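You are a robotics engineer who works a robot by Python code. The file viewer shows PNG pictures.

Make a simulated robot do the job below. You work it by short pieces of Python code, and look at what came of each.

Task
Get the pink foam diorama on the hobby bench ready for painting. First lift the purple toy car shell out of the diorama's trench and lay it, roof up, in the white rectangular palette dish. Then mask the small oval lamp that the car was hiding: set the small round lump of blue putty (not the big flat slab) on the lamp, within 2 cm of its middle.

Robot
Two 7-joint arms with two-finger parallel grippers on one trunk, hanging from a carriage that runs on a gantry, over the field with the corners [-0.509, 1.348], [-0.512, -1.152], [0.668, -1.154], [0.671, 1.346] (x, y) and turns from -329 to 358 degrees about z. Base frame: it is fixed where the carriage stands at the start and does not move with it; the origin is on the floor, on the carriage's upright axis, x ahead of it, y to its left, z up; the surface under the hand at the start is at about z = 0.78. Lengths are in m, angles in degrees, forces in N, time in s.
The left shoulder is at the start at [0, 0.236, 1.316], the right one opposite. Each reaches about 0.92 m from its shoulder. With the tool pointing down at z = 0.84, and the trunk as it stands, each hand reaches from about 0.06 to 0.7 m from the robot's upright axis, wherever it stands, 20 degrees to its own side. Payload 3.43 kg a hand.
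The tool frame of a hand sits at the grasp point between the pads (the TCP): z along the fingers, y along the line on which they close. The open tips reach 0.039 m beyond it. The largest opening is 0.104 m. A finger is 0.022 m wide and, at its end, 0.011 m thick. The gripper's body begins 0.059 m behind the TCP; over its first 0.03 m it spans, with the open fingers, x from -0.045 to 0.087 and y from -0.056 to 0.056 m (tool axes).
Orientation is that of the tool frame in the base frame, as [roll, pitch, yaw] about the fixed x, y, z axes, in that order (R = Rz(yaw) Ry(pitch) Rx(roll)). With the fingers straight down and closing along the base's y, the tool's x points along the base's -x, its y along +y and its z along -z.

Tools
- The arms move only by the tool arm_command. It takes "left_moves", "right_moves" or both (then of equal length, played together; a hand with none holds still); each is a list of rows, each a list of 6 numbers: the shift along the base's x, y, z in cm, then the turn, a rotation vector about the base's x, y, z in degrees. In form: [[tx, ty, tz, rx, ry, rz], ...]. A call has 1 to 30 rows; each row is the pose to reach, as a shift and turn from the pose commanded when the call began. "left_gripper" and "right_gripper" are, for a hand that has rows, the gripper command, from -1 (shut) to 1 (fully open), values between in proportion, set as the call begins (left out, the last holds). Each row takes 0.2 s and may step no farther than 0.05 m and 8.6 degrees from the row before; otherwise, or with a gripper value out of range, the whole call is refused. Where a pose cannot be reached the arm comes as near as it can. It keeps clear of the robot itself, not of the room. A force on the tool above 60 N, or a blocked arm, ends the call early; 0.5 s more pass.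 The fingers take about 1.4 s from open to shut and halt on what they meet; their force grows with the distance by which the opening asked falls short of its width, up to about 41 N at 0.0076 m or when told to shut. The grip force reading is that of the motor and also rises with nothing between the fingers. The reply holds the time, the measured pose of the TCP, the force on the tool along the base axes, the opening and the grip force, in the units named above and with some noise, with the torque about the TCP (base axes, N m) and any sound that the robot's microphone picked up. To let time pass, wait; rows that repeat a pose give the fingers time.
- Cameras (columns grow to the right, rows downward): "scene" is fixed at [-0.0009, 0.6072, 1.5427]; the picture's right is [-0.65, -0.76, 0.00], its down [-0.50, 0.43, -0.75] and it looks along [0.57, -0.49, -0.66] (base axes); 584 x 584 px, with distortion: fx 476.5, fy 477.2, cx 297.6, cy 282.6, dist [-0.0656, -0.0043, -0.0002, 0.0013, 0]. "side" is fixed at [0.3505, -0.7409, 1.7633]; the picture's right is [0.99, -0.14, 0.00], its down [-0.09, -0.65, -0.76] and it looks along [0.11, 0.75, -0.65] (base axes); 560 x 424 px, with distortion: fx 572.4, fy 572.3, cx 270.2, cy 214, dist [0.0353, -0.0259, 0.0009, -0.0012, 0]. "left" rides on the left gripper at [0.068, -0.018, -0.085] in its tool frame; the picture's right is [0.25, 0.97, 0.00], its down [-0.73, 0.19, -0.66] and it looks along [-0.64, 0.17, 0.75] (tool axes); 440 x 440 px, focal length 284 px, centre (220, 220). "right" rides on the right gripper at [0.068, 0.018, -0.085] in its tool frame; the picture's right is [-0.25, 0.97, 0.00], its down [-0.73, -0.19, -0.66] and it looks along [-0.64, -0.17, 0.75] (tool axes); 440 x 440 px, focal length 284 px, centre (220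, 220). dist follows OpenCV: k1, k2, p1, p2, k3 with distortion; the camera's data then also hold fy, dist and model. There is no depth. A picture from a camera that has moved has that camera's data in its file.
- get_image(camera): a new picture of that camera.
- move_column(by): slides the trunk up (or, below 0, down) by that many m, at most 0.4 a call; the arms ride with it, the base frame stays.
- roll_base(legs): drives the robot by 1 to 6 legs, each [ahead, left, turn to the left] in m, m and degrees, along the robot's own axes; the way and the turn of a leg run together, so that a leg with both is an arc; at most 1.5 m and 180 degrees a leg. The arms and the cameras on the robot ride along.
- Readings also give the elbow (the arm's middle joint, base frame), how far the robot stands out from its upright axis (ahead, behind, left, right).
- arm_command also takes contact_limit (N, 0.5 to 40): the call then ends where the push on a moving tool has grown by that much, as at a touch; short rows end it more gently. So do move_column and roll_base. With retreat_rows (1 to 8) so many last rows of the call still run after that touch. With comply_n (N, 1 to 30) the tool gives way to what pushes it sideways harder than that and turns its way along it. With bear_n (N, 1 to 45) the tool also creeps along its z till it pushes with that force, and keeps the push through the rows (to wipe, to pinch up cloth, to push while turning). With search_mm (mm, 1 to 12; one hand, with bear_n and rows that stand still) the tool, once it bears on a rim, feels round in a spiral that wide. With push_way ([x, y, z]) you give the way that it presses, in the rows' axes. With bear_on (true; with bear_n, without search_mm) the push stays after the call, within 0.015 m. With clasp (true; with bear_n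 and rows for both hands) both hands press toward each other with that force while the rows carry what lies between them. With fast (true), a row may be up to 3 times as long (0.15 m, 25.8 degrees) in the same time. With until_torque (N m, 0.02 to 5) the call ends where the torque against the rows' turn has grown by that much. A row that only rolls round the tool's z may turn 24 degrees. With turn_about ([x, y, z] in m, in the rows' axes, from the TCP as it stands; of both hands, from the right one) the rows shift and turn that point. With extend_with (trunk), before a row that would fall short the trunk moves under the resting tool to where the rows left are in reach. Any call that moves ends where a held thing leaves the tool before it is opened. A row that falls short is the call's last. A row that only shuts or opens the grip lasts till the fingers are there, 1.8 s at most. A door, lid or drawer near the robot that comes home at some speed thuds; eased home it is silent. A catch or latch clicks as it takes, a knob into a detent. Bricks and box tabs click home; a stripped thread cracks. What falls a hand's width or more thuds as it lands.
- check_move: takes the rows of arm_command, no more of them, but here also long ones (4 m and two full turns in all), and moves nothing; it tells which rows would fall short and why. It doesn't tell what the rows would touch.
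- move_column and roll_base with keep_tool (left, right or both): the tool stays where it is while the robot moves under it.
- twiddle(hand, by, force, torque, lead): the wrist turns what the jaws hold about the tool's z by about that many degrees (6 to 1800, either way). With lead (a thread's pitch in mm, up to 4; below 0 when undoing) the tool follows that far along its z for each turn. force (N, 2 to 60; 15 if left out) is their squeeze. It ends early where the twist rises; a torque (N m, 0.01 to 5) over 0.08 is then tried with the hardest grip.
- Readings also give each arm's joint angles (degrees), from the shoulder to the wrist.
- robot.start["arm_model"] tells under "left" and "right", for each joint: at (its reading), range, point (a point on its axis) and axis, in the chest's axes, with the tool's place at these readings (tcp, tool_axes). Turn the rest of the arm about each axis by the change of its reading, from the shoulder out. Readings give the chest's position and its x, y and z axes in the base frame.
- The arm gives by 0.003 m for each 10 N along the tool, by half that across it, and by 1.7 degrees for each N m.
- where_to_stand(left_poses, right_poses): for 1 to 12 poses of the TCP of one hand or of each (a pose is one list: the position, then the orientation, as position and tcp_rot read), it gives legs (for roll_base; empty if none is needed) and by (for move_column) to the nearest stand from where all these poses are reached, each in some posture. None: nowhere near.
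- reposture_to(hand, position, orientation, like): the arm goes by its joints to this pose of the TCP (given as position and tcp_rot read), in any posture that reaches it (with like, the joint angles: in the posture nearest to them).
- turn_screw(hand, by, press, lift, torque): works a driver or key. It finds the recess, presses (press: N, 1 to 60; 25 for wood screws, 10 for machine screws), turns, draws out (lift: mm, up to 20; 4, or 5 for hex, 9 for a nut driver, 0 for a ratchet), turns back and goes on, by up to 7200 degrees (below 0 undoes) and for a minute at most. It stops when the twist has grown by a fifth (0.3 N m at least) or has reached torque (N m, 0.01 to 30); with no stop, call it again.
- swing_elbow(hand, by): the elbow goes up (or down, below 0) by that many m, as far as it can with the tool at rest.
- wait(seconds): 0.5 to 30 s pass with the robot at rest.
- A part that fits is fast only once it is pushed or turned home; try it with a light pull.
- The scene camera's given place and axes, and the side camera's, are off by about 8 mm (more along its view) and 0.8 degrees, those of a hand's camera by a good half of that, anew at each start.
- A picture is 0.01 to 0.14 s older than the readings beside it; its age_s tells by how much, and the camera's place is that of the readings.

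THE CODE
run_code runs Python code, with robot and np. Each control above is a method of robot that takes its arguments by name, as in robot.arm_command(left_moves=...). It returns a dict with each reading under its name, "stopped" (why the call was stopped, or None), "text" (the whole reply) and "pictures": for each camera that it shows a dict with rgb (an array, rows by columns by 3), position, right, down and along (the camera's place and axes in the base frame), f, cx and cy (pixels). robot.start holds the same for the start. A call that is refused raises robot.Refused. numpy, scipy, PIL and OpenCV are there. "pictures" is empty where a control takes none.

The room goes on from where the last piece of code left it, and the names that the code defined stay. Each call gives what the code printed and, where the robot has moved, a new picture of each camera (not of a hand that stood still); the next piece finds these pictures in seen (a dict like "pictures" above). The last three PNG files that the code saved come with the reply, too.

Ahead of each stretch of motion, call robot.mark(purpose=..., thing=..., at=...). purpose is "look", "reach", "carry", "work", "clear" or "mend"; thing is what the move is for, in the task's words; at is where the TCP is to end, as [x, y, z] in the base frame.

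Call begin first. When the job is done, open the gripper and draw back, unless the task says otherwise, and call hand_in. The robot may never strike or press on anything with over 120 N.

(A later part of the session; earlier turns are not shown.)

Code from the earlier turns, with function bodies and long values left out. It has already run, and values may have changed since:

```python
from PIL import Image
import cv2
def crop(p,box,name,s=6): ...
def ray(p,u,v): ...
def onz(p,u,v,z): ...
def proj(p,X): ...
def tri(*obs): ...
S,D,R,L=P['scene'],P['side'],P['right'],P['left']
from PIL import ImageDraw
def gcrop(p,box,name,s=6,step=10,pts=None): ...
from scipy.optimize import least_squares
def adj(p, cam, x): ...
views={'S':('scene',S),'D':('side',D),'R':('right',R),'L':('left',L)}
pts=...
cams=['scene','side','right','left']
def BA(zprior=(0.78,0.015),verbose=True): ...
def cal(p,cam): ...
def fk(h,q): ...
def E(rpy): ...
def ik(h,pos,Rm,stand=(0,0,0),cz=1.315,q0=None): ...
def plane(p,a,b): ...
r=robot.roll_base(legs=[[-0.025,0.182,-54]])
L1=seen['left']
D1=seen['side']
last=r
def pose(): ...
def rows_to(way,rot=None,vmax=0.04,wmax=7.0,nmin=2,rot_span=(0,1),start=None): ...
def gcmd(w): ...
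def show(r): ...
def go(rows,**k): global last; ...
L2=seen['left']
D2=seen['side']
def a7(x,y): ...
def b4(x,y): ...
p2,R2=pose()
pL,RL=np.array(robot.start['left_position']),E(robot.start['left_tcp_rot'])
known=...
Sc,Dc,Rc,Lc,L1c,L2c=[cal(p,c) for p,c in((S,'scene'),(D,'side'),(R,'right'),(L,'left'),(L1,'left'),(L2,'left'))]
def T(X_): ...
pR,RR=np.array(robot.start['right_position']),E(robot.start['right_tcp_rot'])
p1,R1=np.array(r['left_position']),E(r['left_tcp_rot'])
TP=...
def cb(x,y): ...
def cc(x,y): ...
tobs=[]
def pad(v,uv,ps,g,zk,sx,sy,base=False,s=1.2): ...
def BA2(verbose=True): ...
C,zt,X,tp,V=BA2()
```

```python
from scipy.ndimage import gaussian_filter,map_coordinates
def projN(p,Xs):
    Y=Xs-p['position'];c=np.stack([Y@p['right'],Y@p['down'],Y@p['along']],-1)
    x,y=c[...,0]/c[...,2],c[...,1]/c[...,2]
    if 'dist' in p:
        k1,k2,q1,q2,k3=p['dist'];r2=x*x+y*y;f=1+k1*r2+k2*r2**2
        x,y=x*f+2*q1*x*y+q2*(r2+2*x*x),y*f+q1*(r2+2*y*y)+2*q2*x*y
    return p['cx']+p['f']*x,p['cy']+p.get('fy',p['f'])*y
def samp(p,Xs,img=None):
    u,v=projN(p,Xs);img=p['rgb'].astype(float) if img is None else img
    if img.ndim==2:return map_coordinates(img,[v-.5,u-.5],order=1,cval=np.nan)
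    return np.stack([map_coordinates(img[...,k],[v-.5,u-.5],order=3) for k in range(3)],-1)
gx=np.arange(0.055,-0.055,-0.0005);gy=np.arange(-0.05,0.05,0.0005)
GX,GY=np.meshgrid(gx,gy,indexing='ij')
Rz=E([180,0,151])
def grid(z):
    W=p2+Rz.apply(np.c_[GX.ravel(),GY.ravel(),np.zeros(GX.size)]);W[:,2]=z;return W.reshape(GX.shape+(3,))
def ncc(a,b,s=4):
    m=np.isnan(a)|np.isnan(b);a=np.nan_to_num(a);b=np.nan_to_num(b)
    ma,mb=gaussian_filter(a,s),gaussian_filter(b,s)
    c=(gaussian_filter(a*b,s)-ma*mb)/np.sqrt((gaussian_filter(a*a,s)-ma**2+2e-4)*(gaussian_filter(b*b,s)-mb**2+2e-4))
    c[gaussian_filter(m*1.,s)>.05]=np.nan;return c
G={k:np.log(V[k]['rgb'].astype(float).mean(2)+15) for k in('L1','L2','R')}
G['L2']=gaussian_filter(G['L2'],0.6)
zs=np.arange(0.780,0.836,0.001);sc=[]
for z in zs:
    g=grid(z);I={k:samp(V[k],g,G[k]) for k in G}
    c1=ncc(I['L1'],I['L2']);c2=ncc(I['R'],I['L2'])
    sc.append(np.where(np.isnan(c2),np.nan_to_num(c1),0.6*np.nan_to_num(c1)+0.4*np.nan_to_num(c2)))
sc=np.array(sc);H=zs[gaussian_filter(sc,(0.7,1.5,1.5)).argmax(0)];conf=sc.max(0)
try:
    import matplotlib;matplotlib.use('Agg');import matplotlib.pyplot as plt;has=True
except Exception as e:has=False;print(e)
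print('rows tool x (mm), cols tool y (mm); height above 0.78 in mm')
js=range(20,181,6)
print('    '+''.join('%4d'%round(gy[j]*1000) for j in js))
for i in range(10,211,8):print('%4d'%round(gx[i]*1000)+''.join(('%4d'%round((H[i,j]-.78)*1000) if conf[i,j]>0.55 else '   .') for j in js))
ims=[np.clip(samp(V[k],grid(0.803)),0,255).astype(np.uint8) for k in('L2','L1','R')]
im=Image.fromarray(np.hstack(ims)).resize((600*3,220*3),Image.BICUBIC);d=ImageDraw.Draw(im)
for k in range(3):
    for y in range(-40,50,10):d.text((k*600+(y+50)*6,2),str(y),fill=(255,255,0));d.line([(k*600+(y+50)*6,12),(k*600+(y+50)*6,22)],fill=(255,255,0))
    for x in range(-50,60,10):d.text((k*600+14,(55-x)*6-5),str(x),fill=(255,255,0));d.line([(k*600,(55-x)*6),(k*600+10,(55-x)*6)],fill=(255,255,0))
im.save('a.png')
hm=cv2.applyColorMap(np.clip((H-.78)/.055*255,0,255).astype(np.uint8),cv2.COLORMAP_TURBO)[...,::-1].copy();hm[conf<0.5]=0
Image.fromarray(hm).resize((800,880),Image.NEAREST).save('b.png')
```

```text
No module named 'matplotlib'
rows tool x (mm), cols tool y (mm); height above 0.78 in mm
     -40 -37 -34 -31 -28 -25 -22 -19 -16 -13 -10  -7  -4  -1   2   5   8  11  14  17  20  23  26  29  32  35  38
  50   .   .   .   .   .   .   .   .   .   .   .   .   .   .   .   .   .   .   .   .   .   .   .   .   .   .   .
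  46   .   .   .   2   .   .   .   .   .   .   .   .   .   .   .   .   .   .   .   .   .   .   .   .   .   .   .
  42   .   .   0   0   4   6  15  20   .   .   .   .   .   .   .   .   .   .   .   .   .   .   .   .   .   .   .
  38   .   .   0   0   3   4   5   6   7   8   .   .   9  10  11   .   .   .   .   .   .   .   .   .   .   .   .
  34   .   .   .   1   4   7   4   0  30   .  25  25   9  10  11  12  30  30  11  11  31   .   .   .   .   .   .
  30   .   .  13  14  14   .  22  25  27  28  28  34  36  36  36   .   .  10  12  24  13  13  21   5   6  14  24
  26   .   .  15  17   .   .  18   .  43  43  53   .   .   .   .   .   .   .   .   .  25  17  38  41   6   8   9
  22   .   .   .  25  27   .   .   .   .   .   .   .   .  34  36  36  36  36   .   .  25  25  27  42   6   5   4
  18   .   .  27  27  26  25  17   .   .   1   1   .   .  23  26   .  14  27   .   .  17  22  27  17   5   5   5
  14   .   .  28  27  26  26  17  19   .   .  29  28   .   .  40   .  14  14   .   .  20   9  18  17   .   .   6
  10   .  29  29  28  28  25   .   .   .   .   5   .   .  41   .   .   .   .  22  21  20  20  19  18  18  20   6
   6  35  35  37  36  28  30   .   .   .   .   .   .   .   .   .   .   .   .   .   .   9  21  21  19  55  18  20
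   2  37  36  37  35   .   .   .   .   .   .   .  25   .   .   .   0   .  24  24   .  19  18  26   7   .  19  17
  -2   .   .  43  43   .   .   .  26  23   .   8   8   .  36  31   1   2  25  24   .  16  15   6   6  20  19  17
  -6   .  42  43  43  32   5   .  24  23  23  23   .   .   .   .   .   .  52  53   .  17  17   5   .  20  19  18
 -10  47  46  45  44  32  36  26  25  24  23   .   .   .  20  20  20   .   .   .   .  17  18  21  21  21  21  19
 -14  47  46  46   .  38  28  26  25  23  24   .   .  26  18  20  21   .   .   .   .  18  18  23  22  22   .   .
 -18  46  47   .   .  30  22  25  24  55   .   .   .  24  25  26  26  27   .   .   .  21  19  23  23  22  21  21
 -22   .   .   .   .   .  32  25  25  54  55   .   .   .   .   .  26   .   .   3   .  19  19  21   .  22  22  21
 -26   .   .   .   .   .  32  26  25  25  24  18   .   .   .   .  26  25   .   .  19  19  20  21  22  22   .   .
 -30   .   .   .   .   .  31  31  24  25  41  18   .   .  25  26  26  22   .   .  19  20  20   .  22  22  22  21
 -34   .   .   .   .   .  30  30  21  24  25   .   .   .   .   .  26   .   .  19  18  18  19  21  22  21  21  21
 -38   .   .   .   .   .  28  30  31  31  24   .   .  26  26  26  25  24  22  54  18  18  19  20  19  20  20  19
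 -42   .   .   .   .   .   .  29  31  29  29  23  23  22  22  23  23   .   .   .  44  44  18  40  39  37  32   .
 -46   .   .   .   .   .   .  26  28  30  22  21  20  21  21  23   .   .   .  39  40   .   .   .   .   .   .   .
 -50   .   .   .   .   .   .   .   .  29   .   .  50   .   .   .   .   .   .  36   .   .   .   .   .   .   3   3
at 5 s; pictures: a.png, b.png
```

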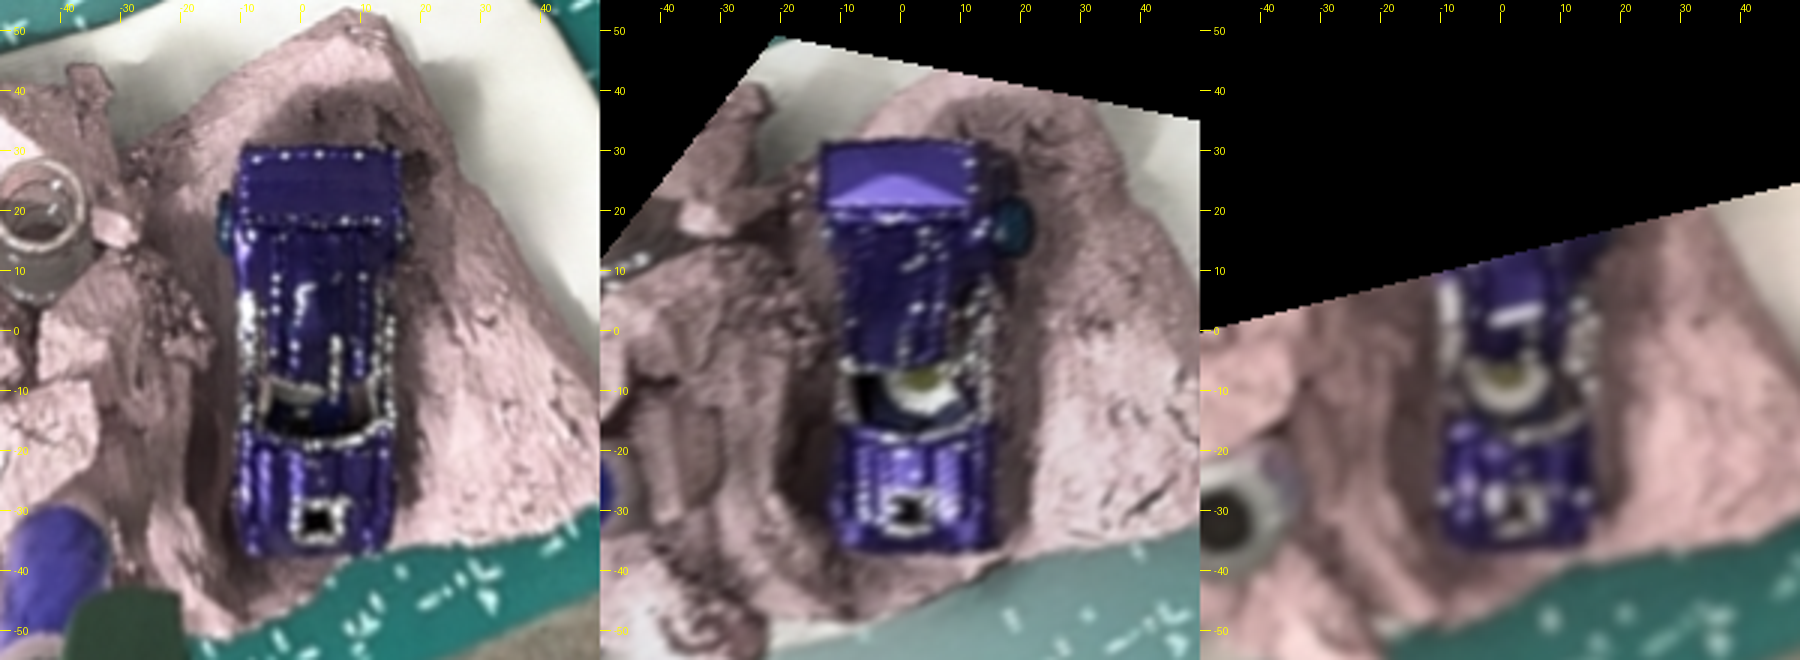

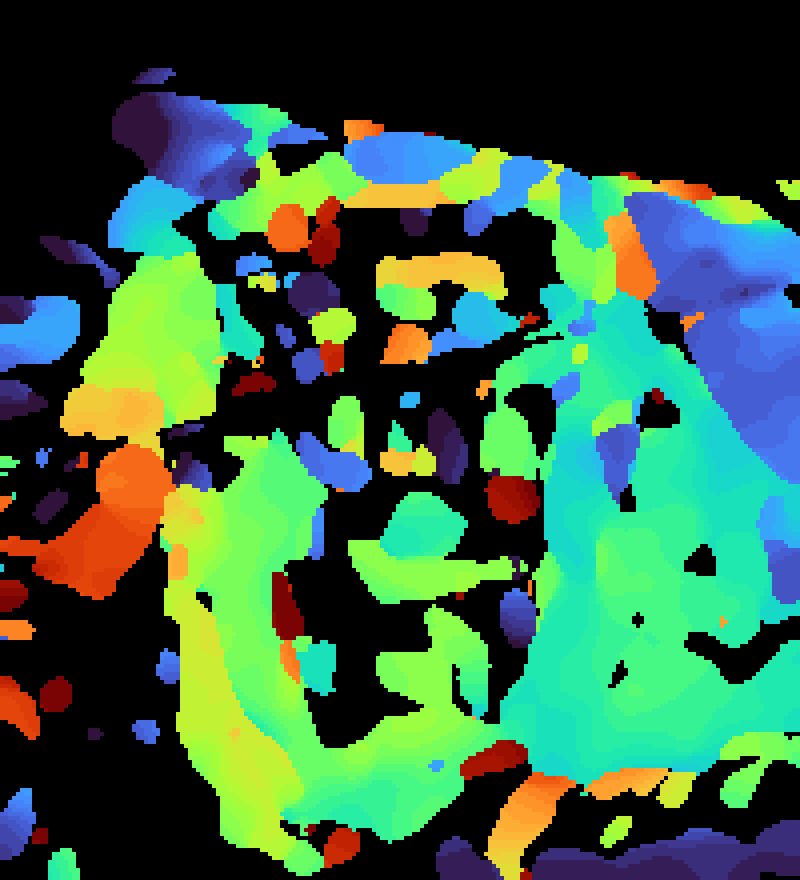

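```python
def on_toolx(p,uv,pp,Rr,x):
    o,d=ray(p,*uv);o=Rr.inv().apply(o-pp);d=Rr.inv().apply(d);return o+d*(x-o[0])/d[0]
L2k=cal(L2,'left')
for uv in[(379,85),(335,68),(287,85),(255,213),(220,222),(185,345),(155,405),(50,720),(755,168),(825,190),(865,320),(920,362),(960,470),(1010,570)]:
    print(uv,on_toolx(L2k,cc(*uv),p2,R2,0.0103))
for z in(0.80,0.81,0.82,0.83,0.84):
    print(z,'L2',T(onz(V['L2'],*a7(128,345),z)),'S',T(onz(V['S'],335+650/14,265+490/14,z)),'D',T(onz(V['D'],255+290/14,310+560/14,z)))
print('wheel L',[T(onz(V['L1'],445/8,232/8,z)) for z in(0.79,0.795,0.80,0.805)])
x,e=tri((V['L2'],*a7(432,470)),(V['D'],255+375/14,310+440/14));print('wheel R',x,e,T(x))
x,e=tri((V['L2'],*a7(475,490)),(V['L1'],212/8,252/8));print('spoiler front R',x,e,T(x))
x,e=tri((V['L2'],*a7(700,545)),(V['L1'],385/8,215/8));print('spoiler front L',x,e,T(x))
x,e=tri((V['L2'],*a7(750,422)),(V['L1'],335/8,113/8));print('spoiler rear L',x,e,T(x))
x,e=tri((V['L2'],*a7(500,343)),(V['L1'],160/8,163/8));print('spoiler rear R',x,e,T(x))
```

```text
(379, 85) [ 0.0103 -0.0222  0.0274]
(335, 68) [ 0.0103 -0.0275  0.029 ]
(287, 85) [ 0.0103 -0.0321  0.0229]
(255, 213) [ 0.0103 -0.0317 -0.0012]
(220, 222) [ 0.0103 -0.0345 -0.0036]
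(185, 345) [ 0.0103 -0.0341 -0.0205]
(155, 405) [ 0.0103 -0.0349 -0.0275]
(50, 720) [ 0.0103 -0.035  -0.0537]
(755, 168) [0.0103 0.0244 0.0282]
(825, 190) [0.0103 0.0334 0.0268]
(865, 320) [0.0103 0.0322 0.0019]
(920, 362) [ 0.0103  0.0371 -0.0033]
(960, 470) [ 0.0103  0.0366 -0.0183]
(1010, 570) [ 0.0103  0.0376 -0.0295]
0.8 L2 [ 0.0209 -0.0442  0.126 ] S [-0.0037 -0.0508  0.1261] D [ 0.0227 -0.0348  0.126 ]
0.81 L2 [ 0.0235 -0.0433  0.116 ] S [ 0.0063 -0.0461  0.1161] D [ 0.0202 -0.0417  0.116 ]
0.82 L2 [ 0.0261 -0.0424  0.106 ] S [ 0.0162 -0.0413  0.106 ] D [ 0.0177 -0.0486  0.1061]
0.83 L2 [ 0.0287 -0.0415  0.096 ] S [ 0.0262 -0.0366  0.096 ] D [ 0.0152 -0.0555  0.0961]
0.84 L2 [ 0.0313 -0.0406  0.086 ] S [ 0.0361 -0.0318  0.086 ] D [ 0.0127 -0.0624  0.0861]
wheel L [array([0.0176, 0.0123, 0.1359]), array([0.0177, 0.0147, 0.1309]), array([0.0178, 0.0171, 0.1259]), array([0.0179, 0.0195, 0.1209])]
wheel R [ 0.4813 -0.0254  0.8025] [0.0003, 0.0003] [ 0.0179 -0.0126  0.1235]
spoiler front R [ 0.4808 -0.0202  0.8105] [0.0012, 0.0012] [ 0.0208 -0.0083  0.1155]
spoiler front L [ 0.4922 -0.0003  0.8086] [0.0006, 0.0006] [0.0205 0.0146 0.1173]
spoiler rear L [0.4825 0.0058 0.8089] [0.0002, 0.0002] [0.0319 0.0152 0.117 ]
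spoiler rear R [ 0.4705 -0.0161  0.8075] [0.0003, 0.0003] [ 0.0318 -0.0097  0.1185]
at 5 s; pictures: none, as the robot has not moved
```

```python
tgt=p2+Rz.apply([0.0195,0.002,0]);tgt[2]=0.850;print(tgt)
robot.mark(purpose="reach",thing="purple toy car shell",at=[float(tgt[0]),float(tgt[1]),0.826])
go(rows_to([[tgt[0],tgt[1],0.89],tgt],E([180,0,151]),vmax=0.025),left_gripper=gcmd(0.040));
L3=last['pictures']['left'];p3,R3=pose()
gcrop(L3,(130,60,330,280),'a.png',5,10)
```

```text
[ 0.4869 -0.0115  0.85  ]
{'t': 6.1, 'stopped': None, 'left_position': [0.4889, -0.0107, 0.849], 'left_tcp_rot': [-179.9, 0.0, 151.2], 'left_force': [0.0, 0.1, 0.5], 'left_moment': [-0.04, 0.0, 0.03], 'left_finger_gap': 0.0407, 'left_finger_force': 0.1, 'left_joint angles': [2.0, -27.9, 47.7, 80.7, 136.1, 125.2, 160.6], 'chest position': [0.0601, 0.1692, 1.3153]}
["left joints allow a turn about the tool's z of: [340.0, -10.0]"]
Traceback (most recent call last):
  File "code20", line 5, in <module>
    L3=last['pictures']['left'];p3,R3=pose()
       ~~~~~~~~~~~~~~~~^^^^^^^^
KeyError: 'left'
at 6 s; pictures: scene, left, side
```

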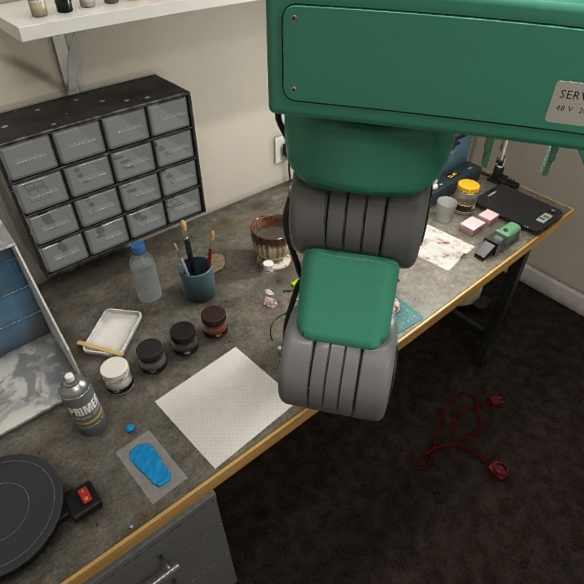

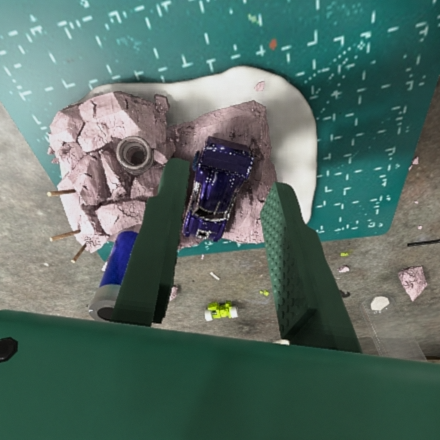

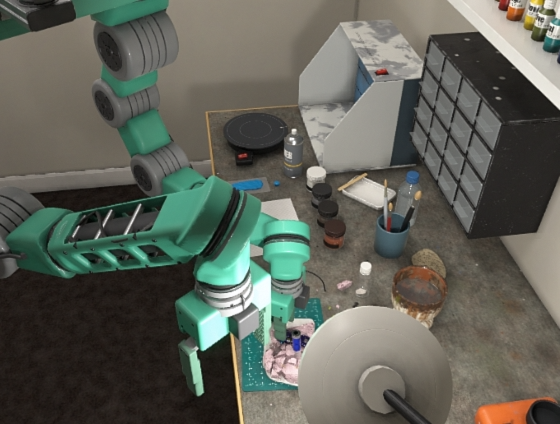

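```python
L3=seen['left'];D3=seen['side'];p3,R3=pose()
gcrop(L3,(140,90,310,260),'a.png',7,10)
gcrop(L3,(140,200,440,340),'b.png',4,20)
L3c=cal(L3,'left')
print(proj(L3c,X['hood']),proj(L3c,X['spL']),proj(L3c,X['spR']),proj(L3c,X['toy']),proj(L3c,X['stickw']),proj(L3c,X['wire2']))
```

```text
[203.3709 232.1596] [255.5163 154.3105] [206.8871 141.3959] [221.0939 310.7466] [215.2417 275.2935] [409.0784 243.0654]
at 6 s; pictures: a.png, b.png
```

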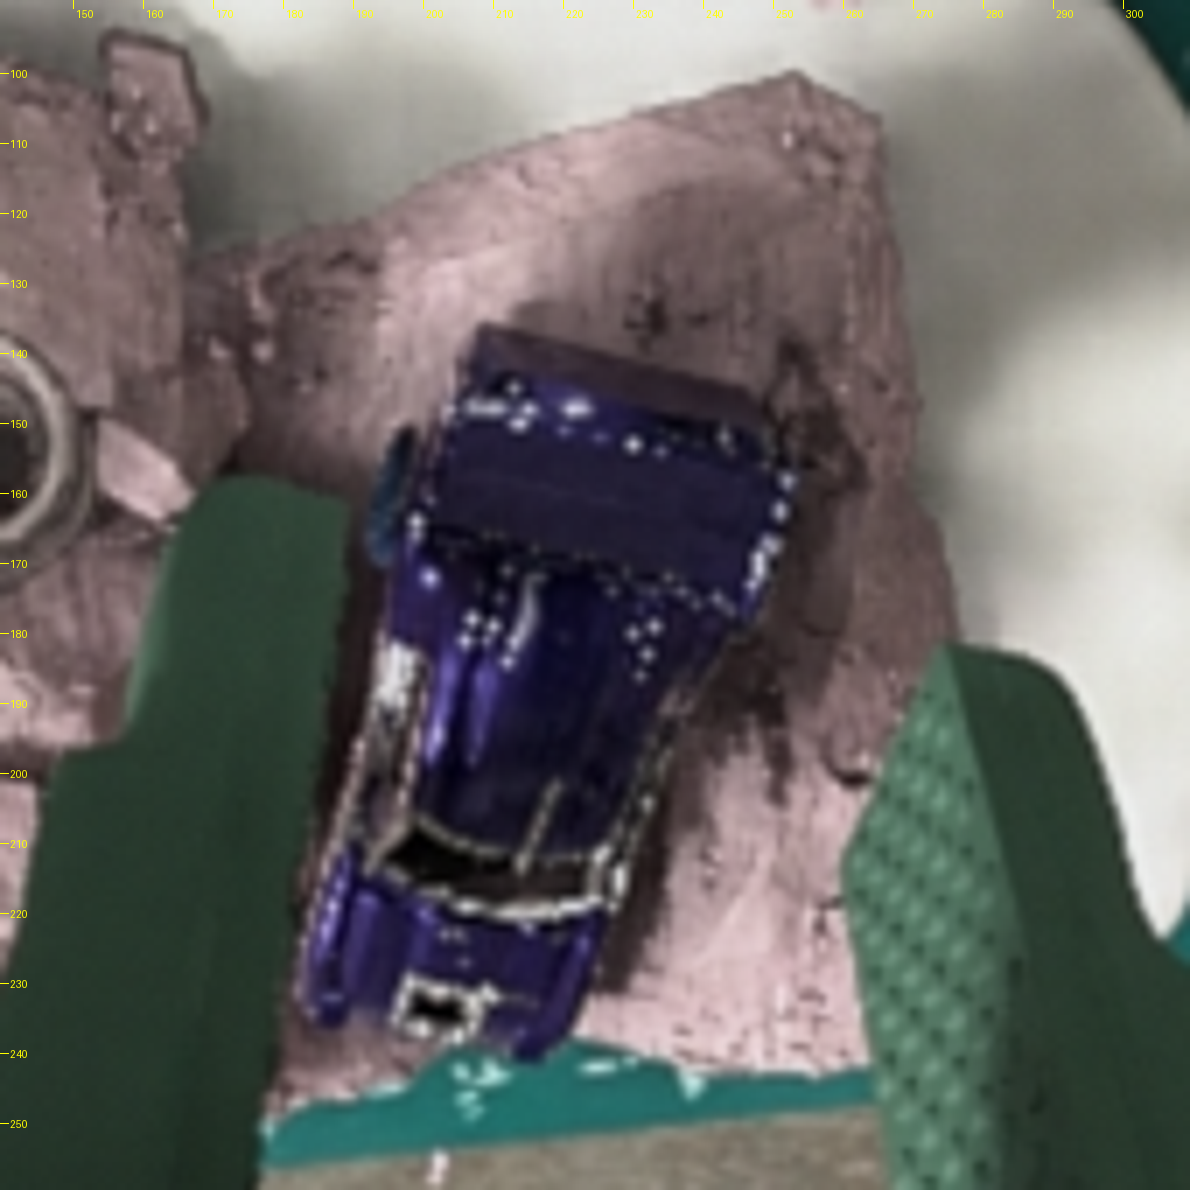

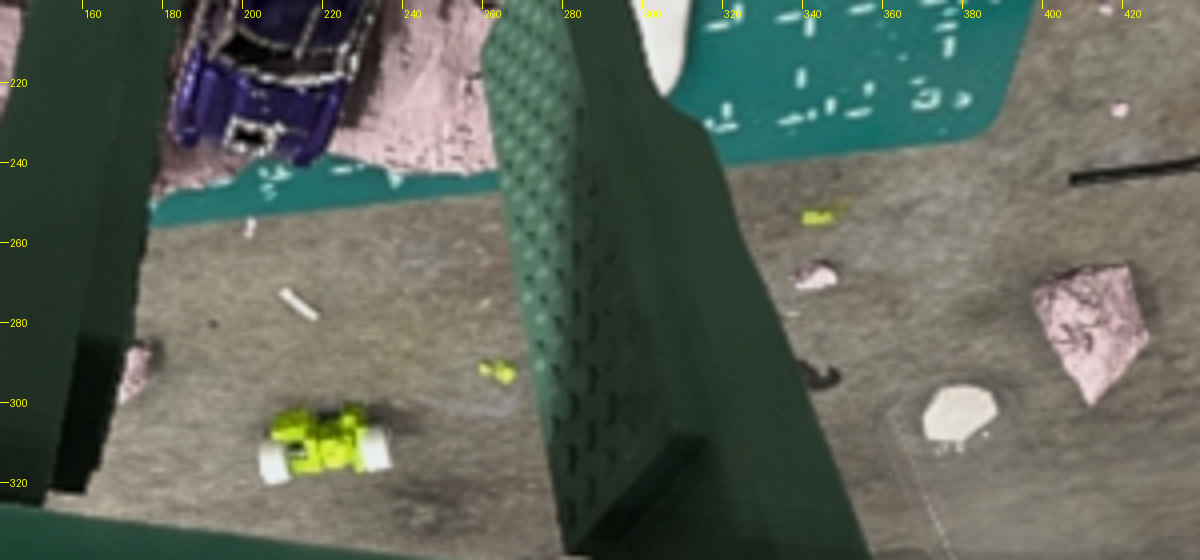

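```python
views['L3']=('left',L3)
def a3(x,y):return(140+x/7,90+y/7)
def b3(x,y):return(140+x/4,200+y/4)
for n,uv in dict(wire2=b3(1070,180),sp1=b3(817,276),sp2=b3(818,217),toy=b3(324,443),sp3=b3(1120,109),stickw=b3(298,304),hood=a3(438,1008)).items():pts[n][1]['L3']=uv
pts['mark1']=(None,dict(L2=a7(638,322),L3=a3(652,318),L1=(408/8,72/8)))
pts['foamtip']=(None,dict(L2=a7(745,127),L3=a3(795,72)))
pts['wheelR']=(None,dict(L2=a7(432,470),L3=a3(390,495),D=(255+375/14,310+440/14)))
pts['rocks']=(None,dict(L2=a7(255,430),L3=a3(148,472),L1=(95/8,318/8)))
pts['spFL']=(None,dict(L2=a7(700,548),L3=a3(742,620),L1=(385/8,215/8)))
pts['wsR']=(None,dict(L2=a7(432,735),L3=a3(415,820),L1=(365/8,478/8)))
TP['z40']=(0.027,0.01)
for uv,sx,sy in[((350,502),1,-1),((945,645),1,1),((843,865),-1,1)]:pad('L3',a3(*uv),(p3,R3),0.0407,'z40',sx,sy)
C,zt,X,tp,V=BA2()
def T3(x):return R3.inv().apply(np.array(x)-p3)
for n in('spL','spR','spFL','hood','wheelR','rocks','mark1','foamtip','wsR','chim'):print(n,X[n],T3(X[n]))
print('wheel L',[T3(onz(V['L1'],445/8,232/8,z)) for z in(X['wheelR'][2],)])
for uv in[(350,502),(945,645)]:print('tip',on_toolx(V['L3'],a3(*uv),p3,R3,0.0103))
```

```text
zt 0.780831510592967 0.001565416735181402 {'w': 0.0103, 'Lp': 0.0679, 'zo': 0.0394, 'z44': 0.0272, 'th': 0.01, 'a': 0.0119, 'b': 0.0554, 'c1': -0.101, 'c2': -0.0764, 'z40': 0.0241}
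scene [ 0.4472  0.0274 -0.4544] [ 0.0025 -0.0078  0.0042]
side [ 0.2204 -0.0662 -0.0257] [ 0.004  -0.0023  0.0047]
right [-0.1632 -0.475  -0.0093] [-0.0017  0.0046 -0.0093]
left [0.1509 0.6233 0.0474] [-0.0059 -0.0046 -0.0097]
{'mat1:L2': [-1.0, 0.0], 'mark1:L2': [-0.1, 1.4], 'mark1:L3': [1.0, -4.6], 'mark1:L1': [-1.2, 5.1], 'wsR:L2': [1.6, 0.3], 'tool0L': [4.5, 0.6], 'tool1L': [4.4, -0.3], 'tool2L': [1.9, -0.4], 'tool3L': [1.5, 0.4], 'tool4L': [3.6, -0.5], 'tool5L': [2.0, -1.0], 'tool8L2': [0.3, 1.1], 'tool9L2': [-3.6, 0.1], 'tool10L2': [-2.7, 0.8], 'tool11L2': [-4.6, -1.0], 'tool12L2': [-4.1, -0.3], 'tool15D1': [-1.0, -1.3]}
spL [0.4834 0.0054 0.8087] [0.0125 0.0115 0.0403]
spR [ 0.4711 -0.0167  0.8079] [ 0.0127 -0.0138  0.0411]
spFL [ 0.4929 -0.0009  0.8109] [0.0012 0.0106 0.0381]
hood [ 0.5306 -0.0357  0.8064] [-0.0486 -0.0018  0.0426]
wheelR [ 0.482  -0.0258  0.8006] [-0.0012 -0.0165  0.0484]
rocks [ 0.4729 -0.0414  0.8059] [-0.0008 -0.0346  0.0432]
mark1 [ 0.4804 -0.003   0.7775] [0.0112 0.0028 0.0715]
foamtip [0.4633 0.0107 0.7847] [0.0327 0.0065 0.0643]
wsR [ 0.5057 -0.0308  0.8101] [-0.0244 -0.0095  0.0389]
chim [ 0.5024 -0.0643  0.8766] [-0.0376 -0.0405 -0.0275]
wheel L [array([-0.0016,  0.0124,  0.0484])]
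tip [ 0.0103 -0.0204  0.0263]
tip [0.0103 0.0212 0.0253]
at 6 s; pictures: none, as the robot has not moved
```

```python
tgt=p3+R3.apply([0.001,-0.0017,0]);tgt[2]=p3[2]-0.0245;print(tgt)
robot.mark(purpose="reach",thing="purple toy car shell",at=[float(v) for v in tgt])
go(rows_to([[tgt[0],tgt[1],p3[2]-0.008],tgt],None,vmax=0.006),contact_limit=3);
```

```text
[ 0.4872 -0.0117  0.8245]
{'t': 7.8, 'stopped': "stopped in row 6 (left hand): the force on the tool changed by as much as was asked; the commanded pose now lies on the row's line, as far along as the tool got", 'left_position': [0.4895, -0.0116, 0.8336], 'left_tcp_rot': [-179.9, 0.1, 151.1], 'left_force': [1.5, 0.9, 1.2], 'left_moment': [-0.01, 0.03, -0.03], 'left_finger_gap': 0.0407, 'left_finger_force': 0.1, 'left_joint angles': [1.8, -26.8, 45.3, 79.9, 138.2, 121.7, 162.8], 'chest position': [0.0602, 0.1692, 1.3152]}
["left joints allow a turn about the tool's z of: [340.0, -10.0]", "stopped in row 6 (left hand): the force on the tool changed by as much as was asked; the commanded pose now lies on the row's line, as far along as the tool got"]
at 8 s; pictures: scene, left, side
```

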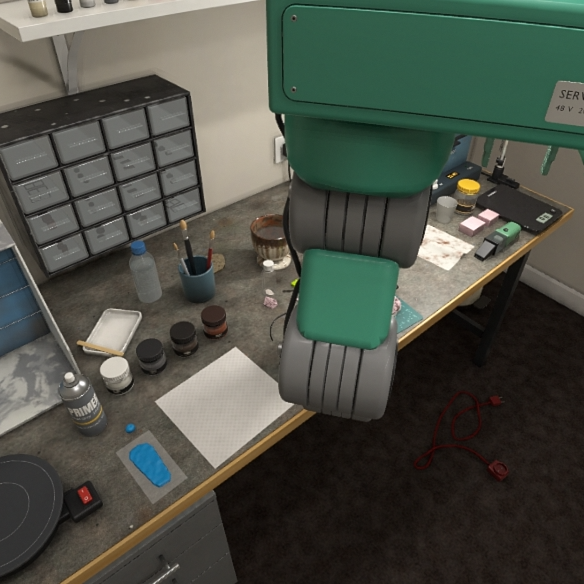

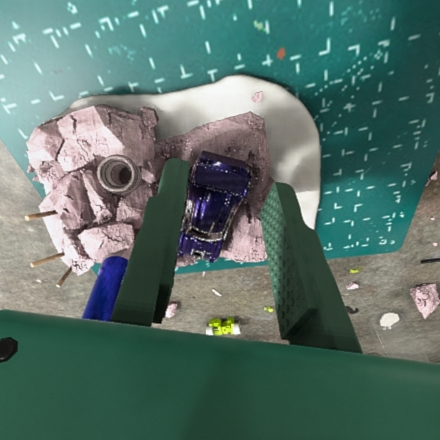

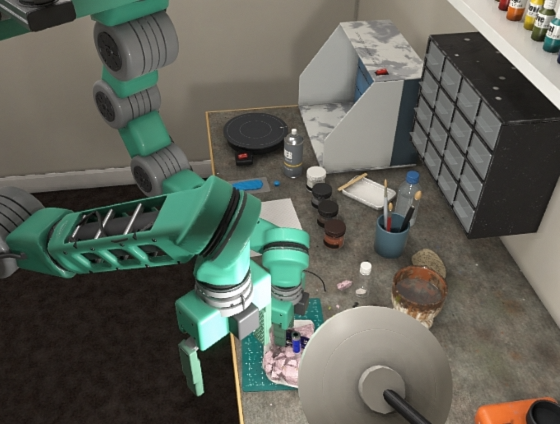

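```python
L4=seen['left'];D4=seen['side'];p4,R4=pose();L4c=cal(L4,'left')
def T4(x):return R4.inv().apply(np.array(x)-p4)
names=('spL','spR','spFL','hood','wheelR','rocks','foamtip','wsR')
gcrop(L4,(90,100,310,290),'a.png',6,10,pts=[proj(L4c,X[n])-0.5 for n in names])
gcrop(D4,(255,290,325,380),'b.png',11,10)
for n in names:print(n,T4(X[n]))
print(R4.inv().apply(last['left_force']),R4.inv().apply(last['left_moment']))
```

```text
spL [0.0136 0.012  0.0249]
spR [ 0.0137 -0.0133  0.0257]
spFL [0.0023 0.011  0.0227]
hood [-0.0476 -0.0012  0.0273]
wheelR [-0.0002 -0.016   0.033 ]
rocks [ 0.0001 -0.0341  0.0278]
foamtip [0.0338 0.007  0.0489]
wsR [-0.0234 -0.009   0.0236]
[-0.8803  1.5107 -1.2011] [0.0233 0.0215 0.0299]
at 8 s; pictures: a.png, b.png
```

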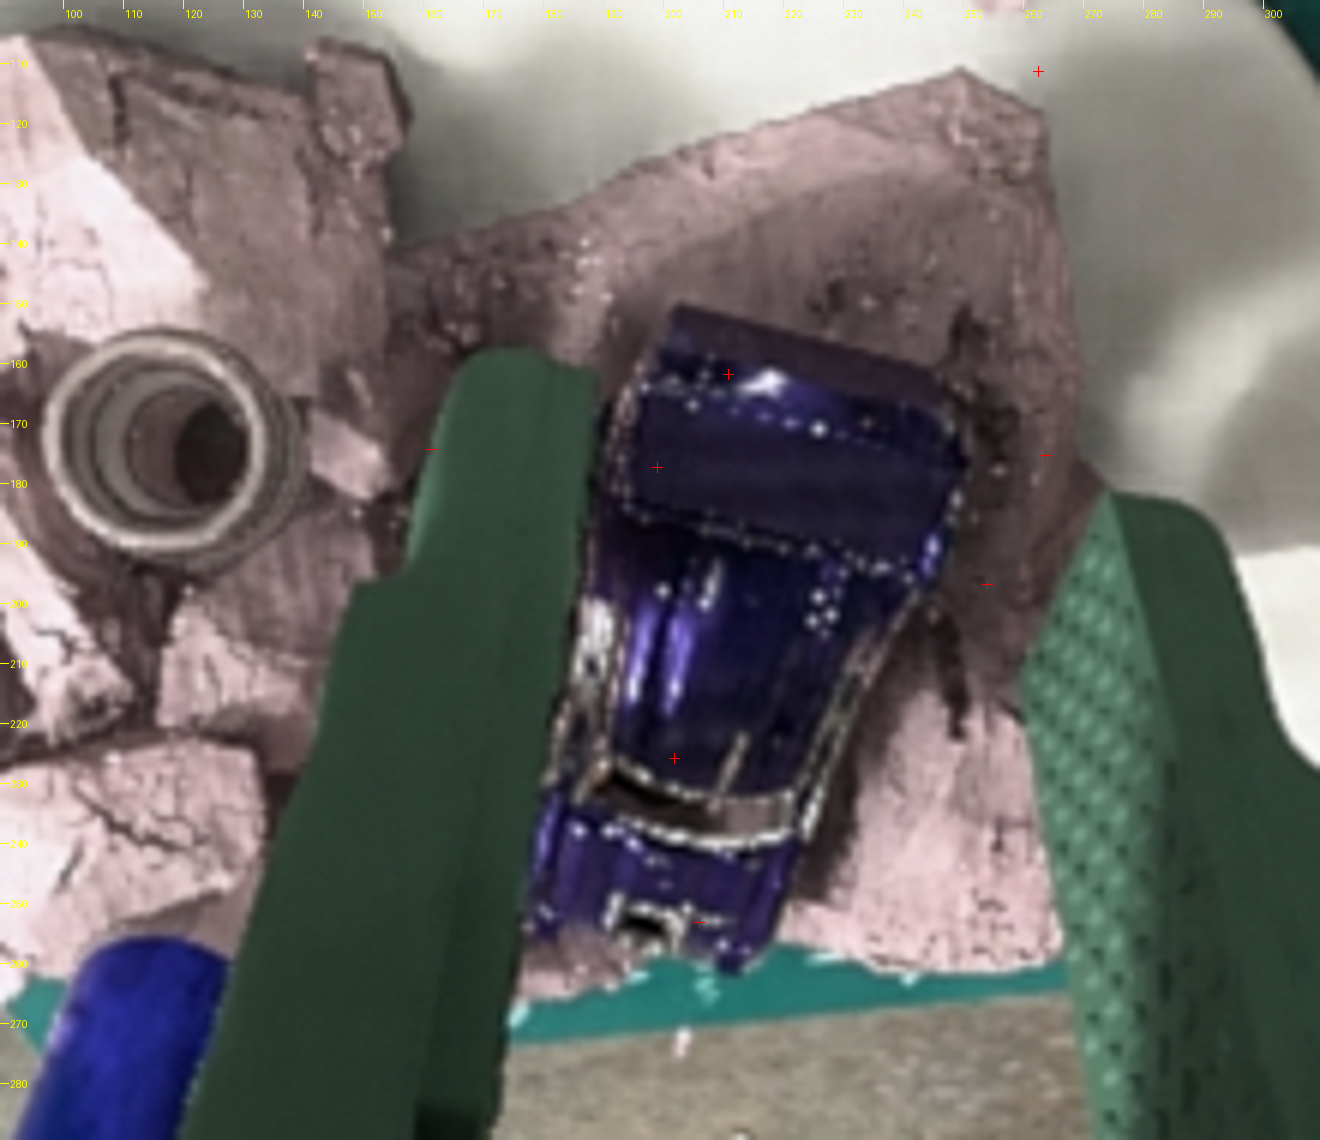

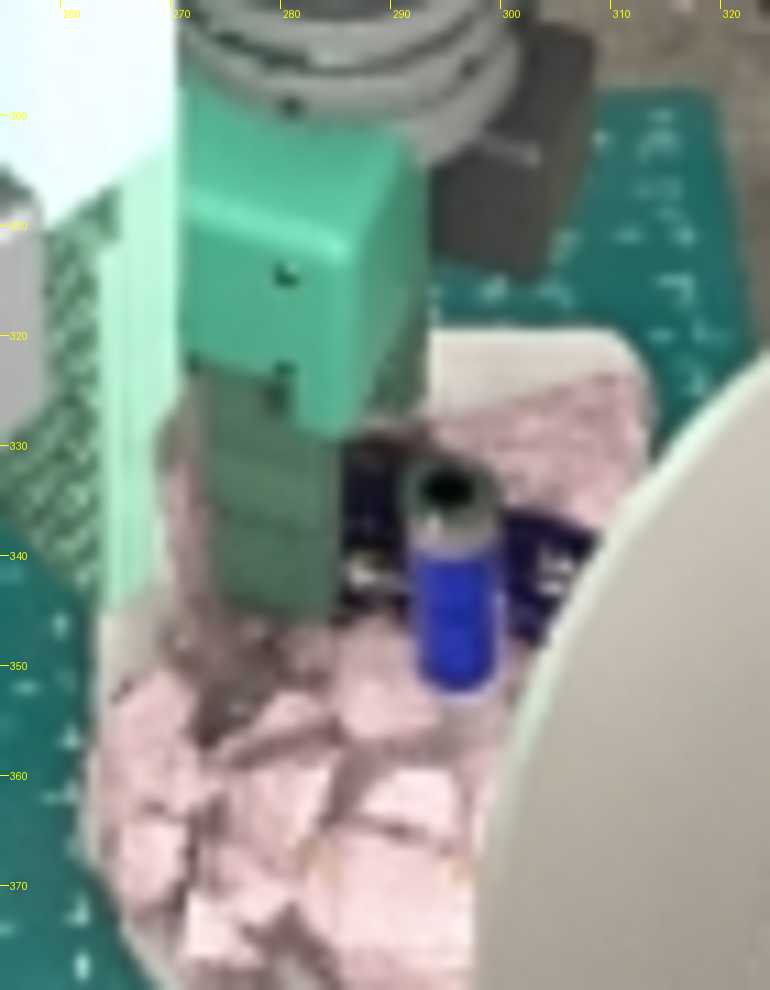

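```python
def a4(x,y):return(90+x/6,100+y/6)
for n,uv in dict(hood=(648,925),rocks=(348,455),foamtip=(962,68),wsR=(607,762),spFL=(915,595)).items():
    x=onz(L4c,*a4(*uv),X[n][2]);print(n,'shift(tool)',R4.inv().apply(x-X[n]),'now',T4(x))
# refined height map of the rear-right area from L1,L2,L3 (before the shift), in the L2 hand frame
G={k:np.log(V[k]['rgb'].astype(float).mean(2)+15) for k in('L1','L2','L3')}
G['L2']=gaussian_filter(G['L2'],0.5);G['L3']=gaussian_filter(G['L3'],0.7)
zs=np.arange(0.780,0.836,0.001);s12=[];s23=[]
for z in zs:
    g=grid(z);I={k:samp(V[k],g,G[k]) for k in G}
    s12.append(np.nan_to_num(ncc(I['L1'],I['L2'],3)));s23.append(np.nan_to_num(ncc(I['L3'],I['L2'],3)))
s12=np.array(s12);s23=np.array(s23)
for nm,sc in(('L1L2',s12),('L2L3',s23)):
    H=zs[gaussian_filter(sc,(0.7,1,1)).argmax(0)];conf=sc.max(0)
    js=list(range(24,82,4))+list(range(132,170,4));print(nm)
    print('    '+''.join('%4d'%round(gy[j]*1000) for j in js))
    for i in range(26,125,5):print('%4d'%round(gx[i]*1000)+''.join(('%4d'%round((H[i,j]-.78)*1000) if conf[i,j]>0.65 else '   .') for j in js))
def br(p):
    q=dict(p);q['rgb']=(255*(p['rgb']/255.)**0.6).astype(np.uint8);return q
gcrop(br(L1),(0,0,70,70),'a.png',14,10)
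gcrop(br(L2),(165,50,245,130),'b.png',13,10)
```

```text
hood shift(tool) [-0.0017 -0.0048  0.    ] now [-0.0492 -0.0061  0.0273]
rocks shift(tool) [-0.0022 -0.0063  0.    ] now [-0.002  -0.0404  0.0278]
foamtip shift(tool) [-0.0013 -0.006   0.    ] now [0.0325 0.001  0.0489]
wsR shift(tool) [-0.0019 -0.0057  0.    ] now [-0.0253 -0.0147  0.0236]
spFL shift(tool) [-0.0025 -0.0053  0.    ] now [-0.0003  0.0057  0.0227]
L1L2
     -38 -36 -34 -32 -30 -28 -26 -24 -22 -20 -18 -16 -14 -12 -10  16  18  20  22  24  26  28  30  32  34
  42   .   .   0   2   5   6   7   8   .   .   .   .   .   .   .   .   .   .   .   .   .   .   .   .   .
  39   .   0   0   0   3   5   5   5   6   7  24  24   9   .   .   .   .   .   .   .   .   .   .   .   .
  37   .   .   .   0   0   5   5   4   6   7   8   9   9   9   .   .   .   .   .   .   .   .   .   .   .
  34   .   .   .   .   3   5   7  10  13  20  30   .   .   .   .  13  14   .   .   .   .   .   .   .   .
  32   .   .   .   .   .   6   3   5   4   0   0   .   .   .  24  13  13  13  12   .  24  28  31  38  42
  29   .   .  15  17  17  16   .   .   .   .  27   .  45  30  51  31  31  13  13  41  22   7   7   6   7
  27   .   .  15  18  18   .   .   .  25  25  27  45  45   .   .   .   .  15  16  16  40  41   7   7   9
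  24   .   .   .  18  20  20   .   .  19   .   .  45  45   .  55   .   .  27  18  18  41  42   8   8  13
  22   .   .   .  26  28  29   .   .   .  11  13   .   .   .   .   .   .  27  27   .   0   0   8   8   8
  19   .   .  29  28  29  29  31   .   .   .   .   .   .   .   .   .   .   .  26  29   0   .  44   8   7
  17   .   .  29  29  29  27  26  26   .   .   .   .   .   2   3   .   .  19  23  29  20  19  44  44   7
  14   .   .  27  27  27  27  27  26  19  21   .   .   .   .  47  52   .  21  21  29  19  18  18   .   .
  12   .  29  28  28  27  27  26  24  22  20   .   .   .   .  45  22  21  21  15  19  19  19   .   .   .
   9  30  30  30  29  30  31  32  24  23   .  37   .   .   .  51  22  21  14  31  22  20  20  55   .   .
   7  31  32   .  32  33  30  30  27   .  23   .   .   .   .   .   .  36  10  10  23  21  21  55  18  20
   4  36  38  39  38  27  30  31   .   .   .   .  47   .   .   .  35   .   8  23  24  22   .   .   .  19
   2  34  38  39  39  37  32  32   1   1  55  55  23   .   .   .   .  37  21  20  29  27   .   .   .   .
  -1  36  37  38  38  36   3  33   .  27  27  55  23   .   .   9   6  37  18   .   .   7   8  21  21  21
  -3   .  44  45  45   .   .   4   .   .  27  25  24  24   8   9   6  24  17  17  16   7  34  21  21  21
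  -6   .  45  45  45   .  46  47  49   .  26  25  24  24  43   9   7   .  18  18  19   .   .  21  21   .
L2L3
     -38 -36 -34 -32 -30 -28 -26 -24 -22 -20 -18 -16 -14 -12 -10  16  18  20  22  24  26  28  30  32  34
  42   4   4   3   4   7   7   4   5  11  20   0   0   0   0   4  53  50  46  55   0  37  34  32  30   .
  39   4   0   0   4   6   6   5   8  14  14  11   7   5   5   4  41  49  42  37  50  47  30  27  25  23
  37   .   .   .   5   5   2   2   6   9   9   6   4   4   5   7  15  39  40  34  29  26  22  22  20  17
  34  18  18   .   8   0   0   0   0   7   6   4   3  10   9   9  12  11  11  35  26  22  19  15  13  11
  32  17  17  20  32   .   0   0   0   6   5   4   5   8   9  10  10  11   9   .  30  41  15  13  10   6
  29  16   .  18  18  29   .   .   4   6   7  19   9   7   9  11  50  48   8  15  16  38   9   8   8   6
  27   .   .  14  15  54  55  55   .   7   7   9  10   5  12  10  48  44  25  21  12  10   7   5   3   3
  24   .   .  24  12  11  52  52   .   8  10  11  11  10  10   9  46  41  38  19  16   5   3  26  16  14
  22  42   .  26  26  25  30  47   .   6   5   4   6  16  16   4  43  39  35  23  15  13   0  24  19  11
  19  43   .  29  26  27  27  24   .  14  12  21  17  16  15   0  39  36  34  23  14  11   .  23  16  10
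  17   .  27  28  28  27  26  28  17  11  14  16  15  15  14   .   .  33  33  28  15   9   6   .  14   9
  14   .   .  28  28  27  26  15  12  10  11  13  13  11   .   .   .  27  32  28  26   9   3   .   .   8
  12   .  33  28  28  28  40  11   9   6   6   9   8   .   .   .   .   .  27  26  24  21  18   8   .   .
   9  32  31  27  27  27  38  38   7   0   0   1   1   .   .   .  52   .  24  23  21  18  17  17  18   .
   7  35  32  32  35  35  35  34   .   .   .   .   .   .  33  26  51  29  22  21  20  18  16  14  18  16
   4  36  36  37  37  41  30  29   .   .   .   .   .   .  28  24  50  30  26  19  18  18  15   8   .  55
   2  37  38  38  37  39   .   .   .   .   .   .   .   .  24  23  48  34  24  19  17  17  14   4   2   .
  -1  39  39  38  38  38   .   .   .   .  55   .   .   .  22  21  47  29  23  18  17  20  11   0  19  18
  -3  40  41  41  52  55   .   .   .   .  55   .  55  20  19  17  45  26  22  17  15  21  20   6  18  18
  -6  40  40  40  55  52   .   .   .   .  55   .  55  15  14  13  43  40  19  17  13   9   7   5   1   0
at 8 s; pictures: a.png, b.png
```

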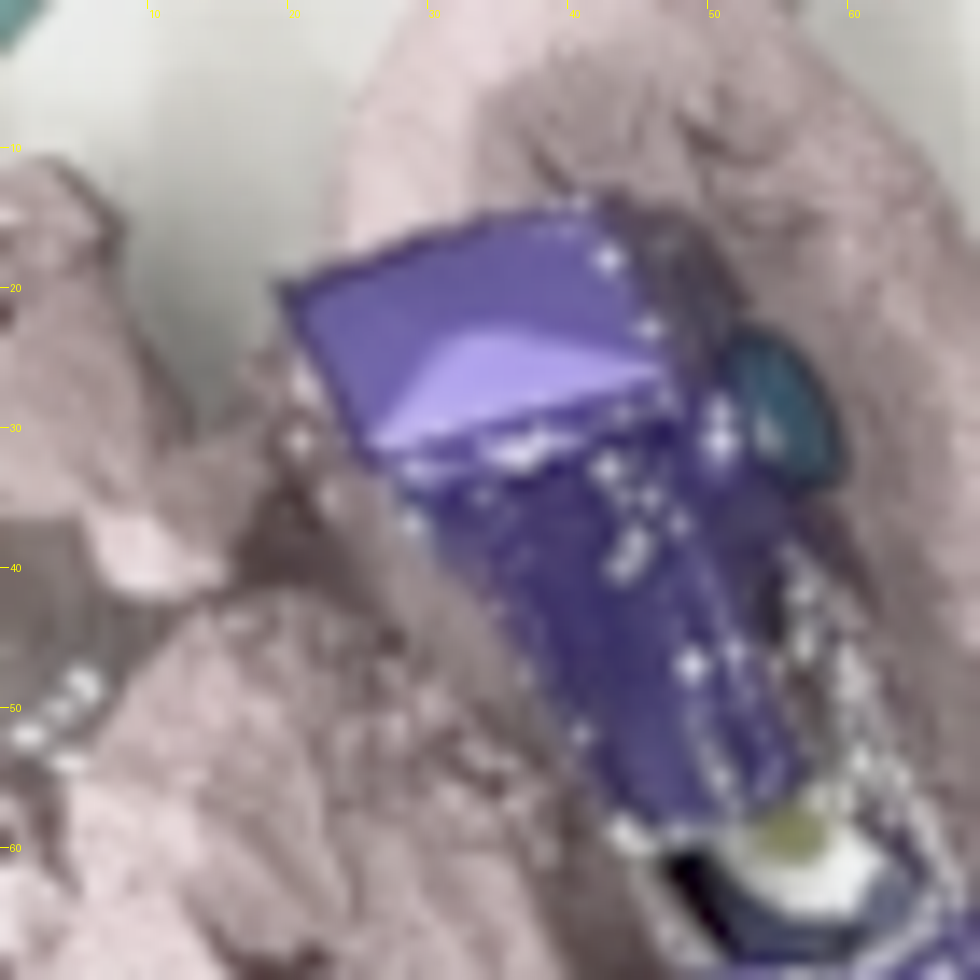

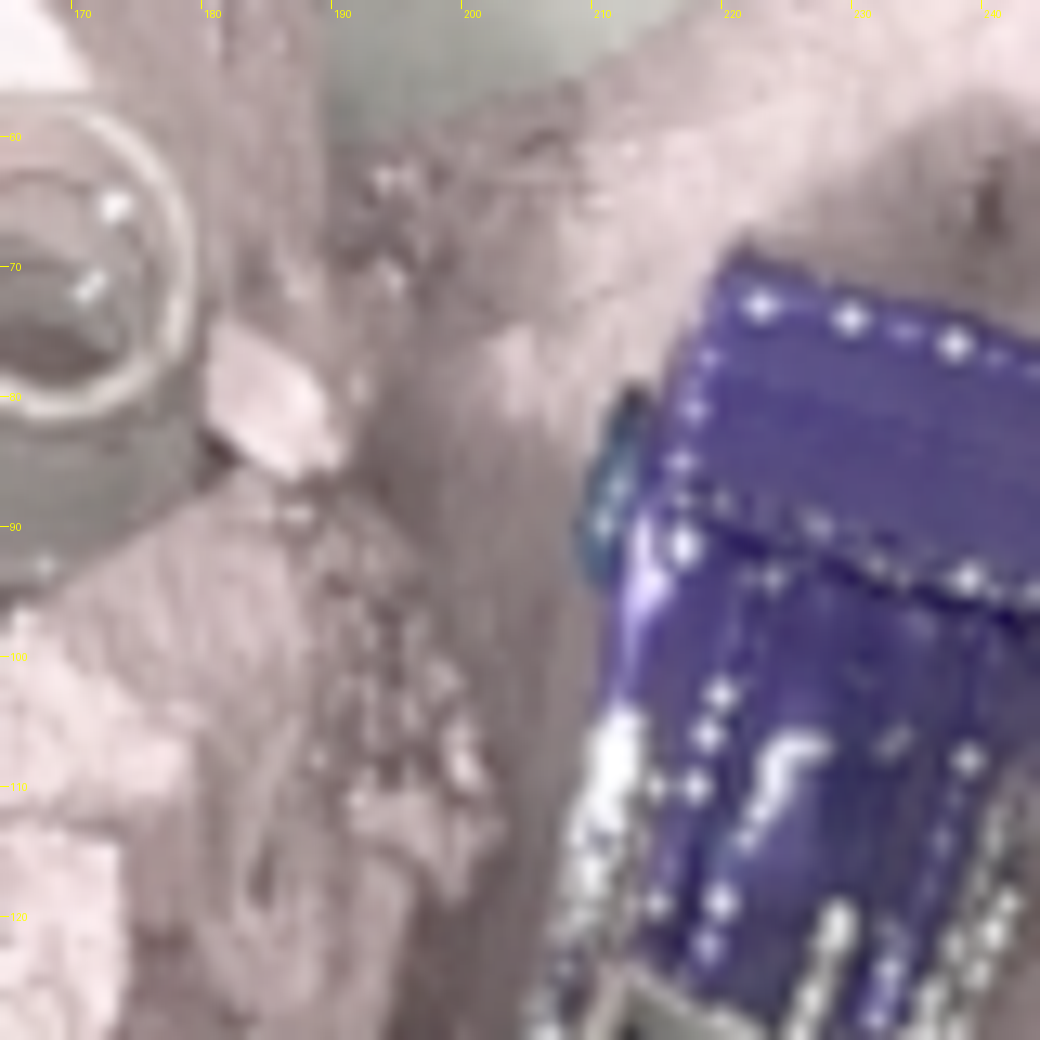

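```python
def rel(dx,dy,dz):  # tool x, tool y, base z (m)
    v=Rz.apply([dx,dy,0]);return [v[0]*100,v[1]*100,dz*100,0,0,0]
rows=[rel(.002,0,.002),rel(.0045,-.001,.002),rel(.0055,-.0022,.0005),rel(.0055,-.0022,-.002),rel(.0055,-.0022,-.0045),rel(.0055,-.0022,-.007)]
robot.mark(purpose="reach",thing="purple toy car shell",at=[0.4836,-0.0109,0.8266])
go(rows,contact_limit=3);
```

```text
{'t': 9.8, 'stopped': "stopped in row 6 (left hand): the force on the tool changed by as much as was asked; the commanded pose now lies on the row's line, as far along as the tool got", 'left_position': [0.4816, -0.0118, 0.8272], 'left_tcp_rot': [180.0, 0.1, 151.1], 'left_force': [-0.5, 0.5, 0.7], 'left_moment': [0.02, -0.05, -0.02], 'left_finger_gap': 0.0407, 'left_finger_force': 0.1, 'left_joint angles': [1.0, -27.3, 44.5, 80.5, 138.7, 120.8, 164.1], 'chest position': [0.0601, 0.1693, 1.3152]}
["left joints allow a turn about the tool's z of: [340.0, -10.0]", "stopped in row 6 (left hand): the force on the tool changed by as much as was asked; the commanded pose now lies on the row's line, as far along as the tool got"]
at 10 s; pictures: scene, left, side
```

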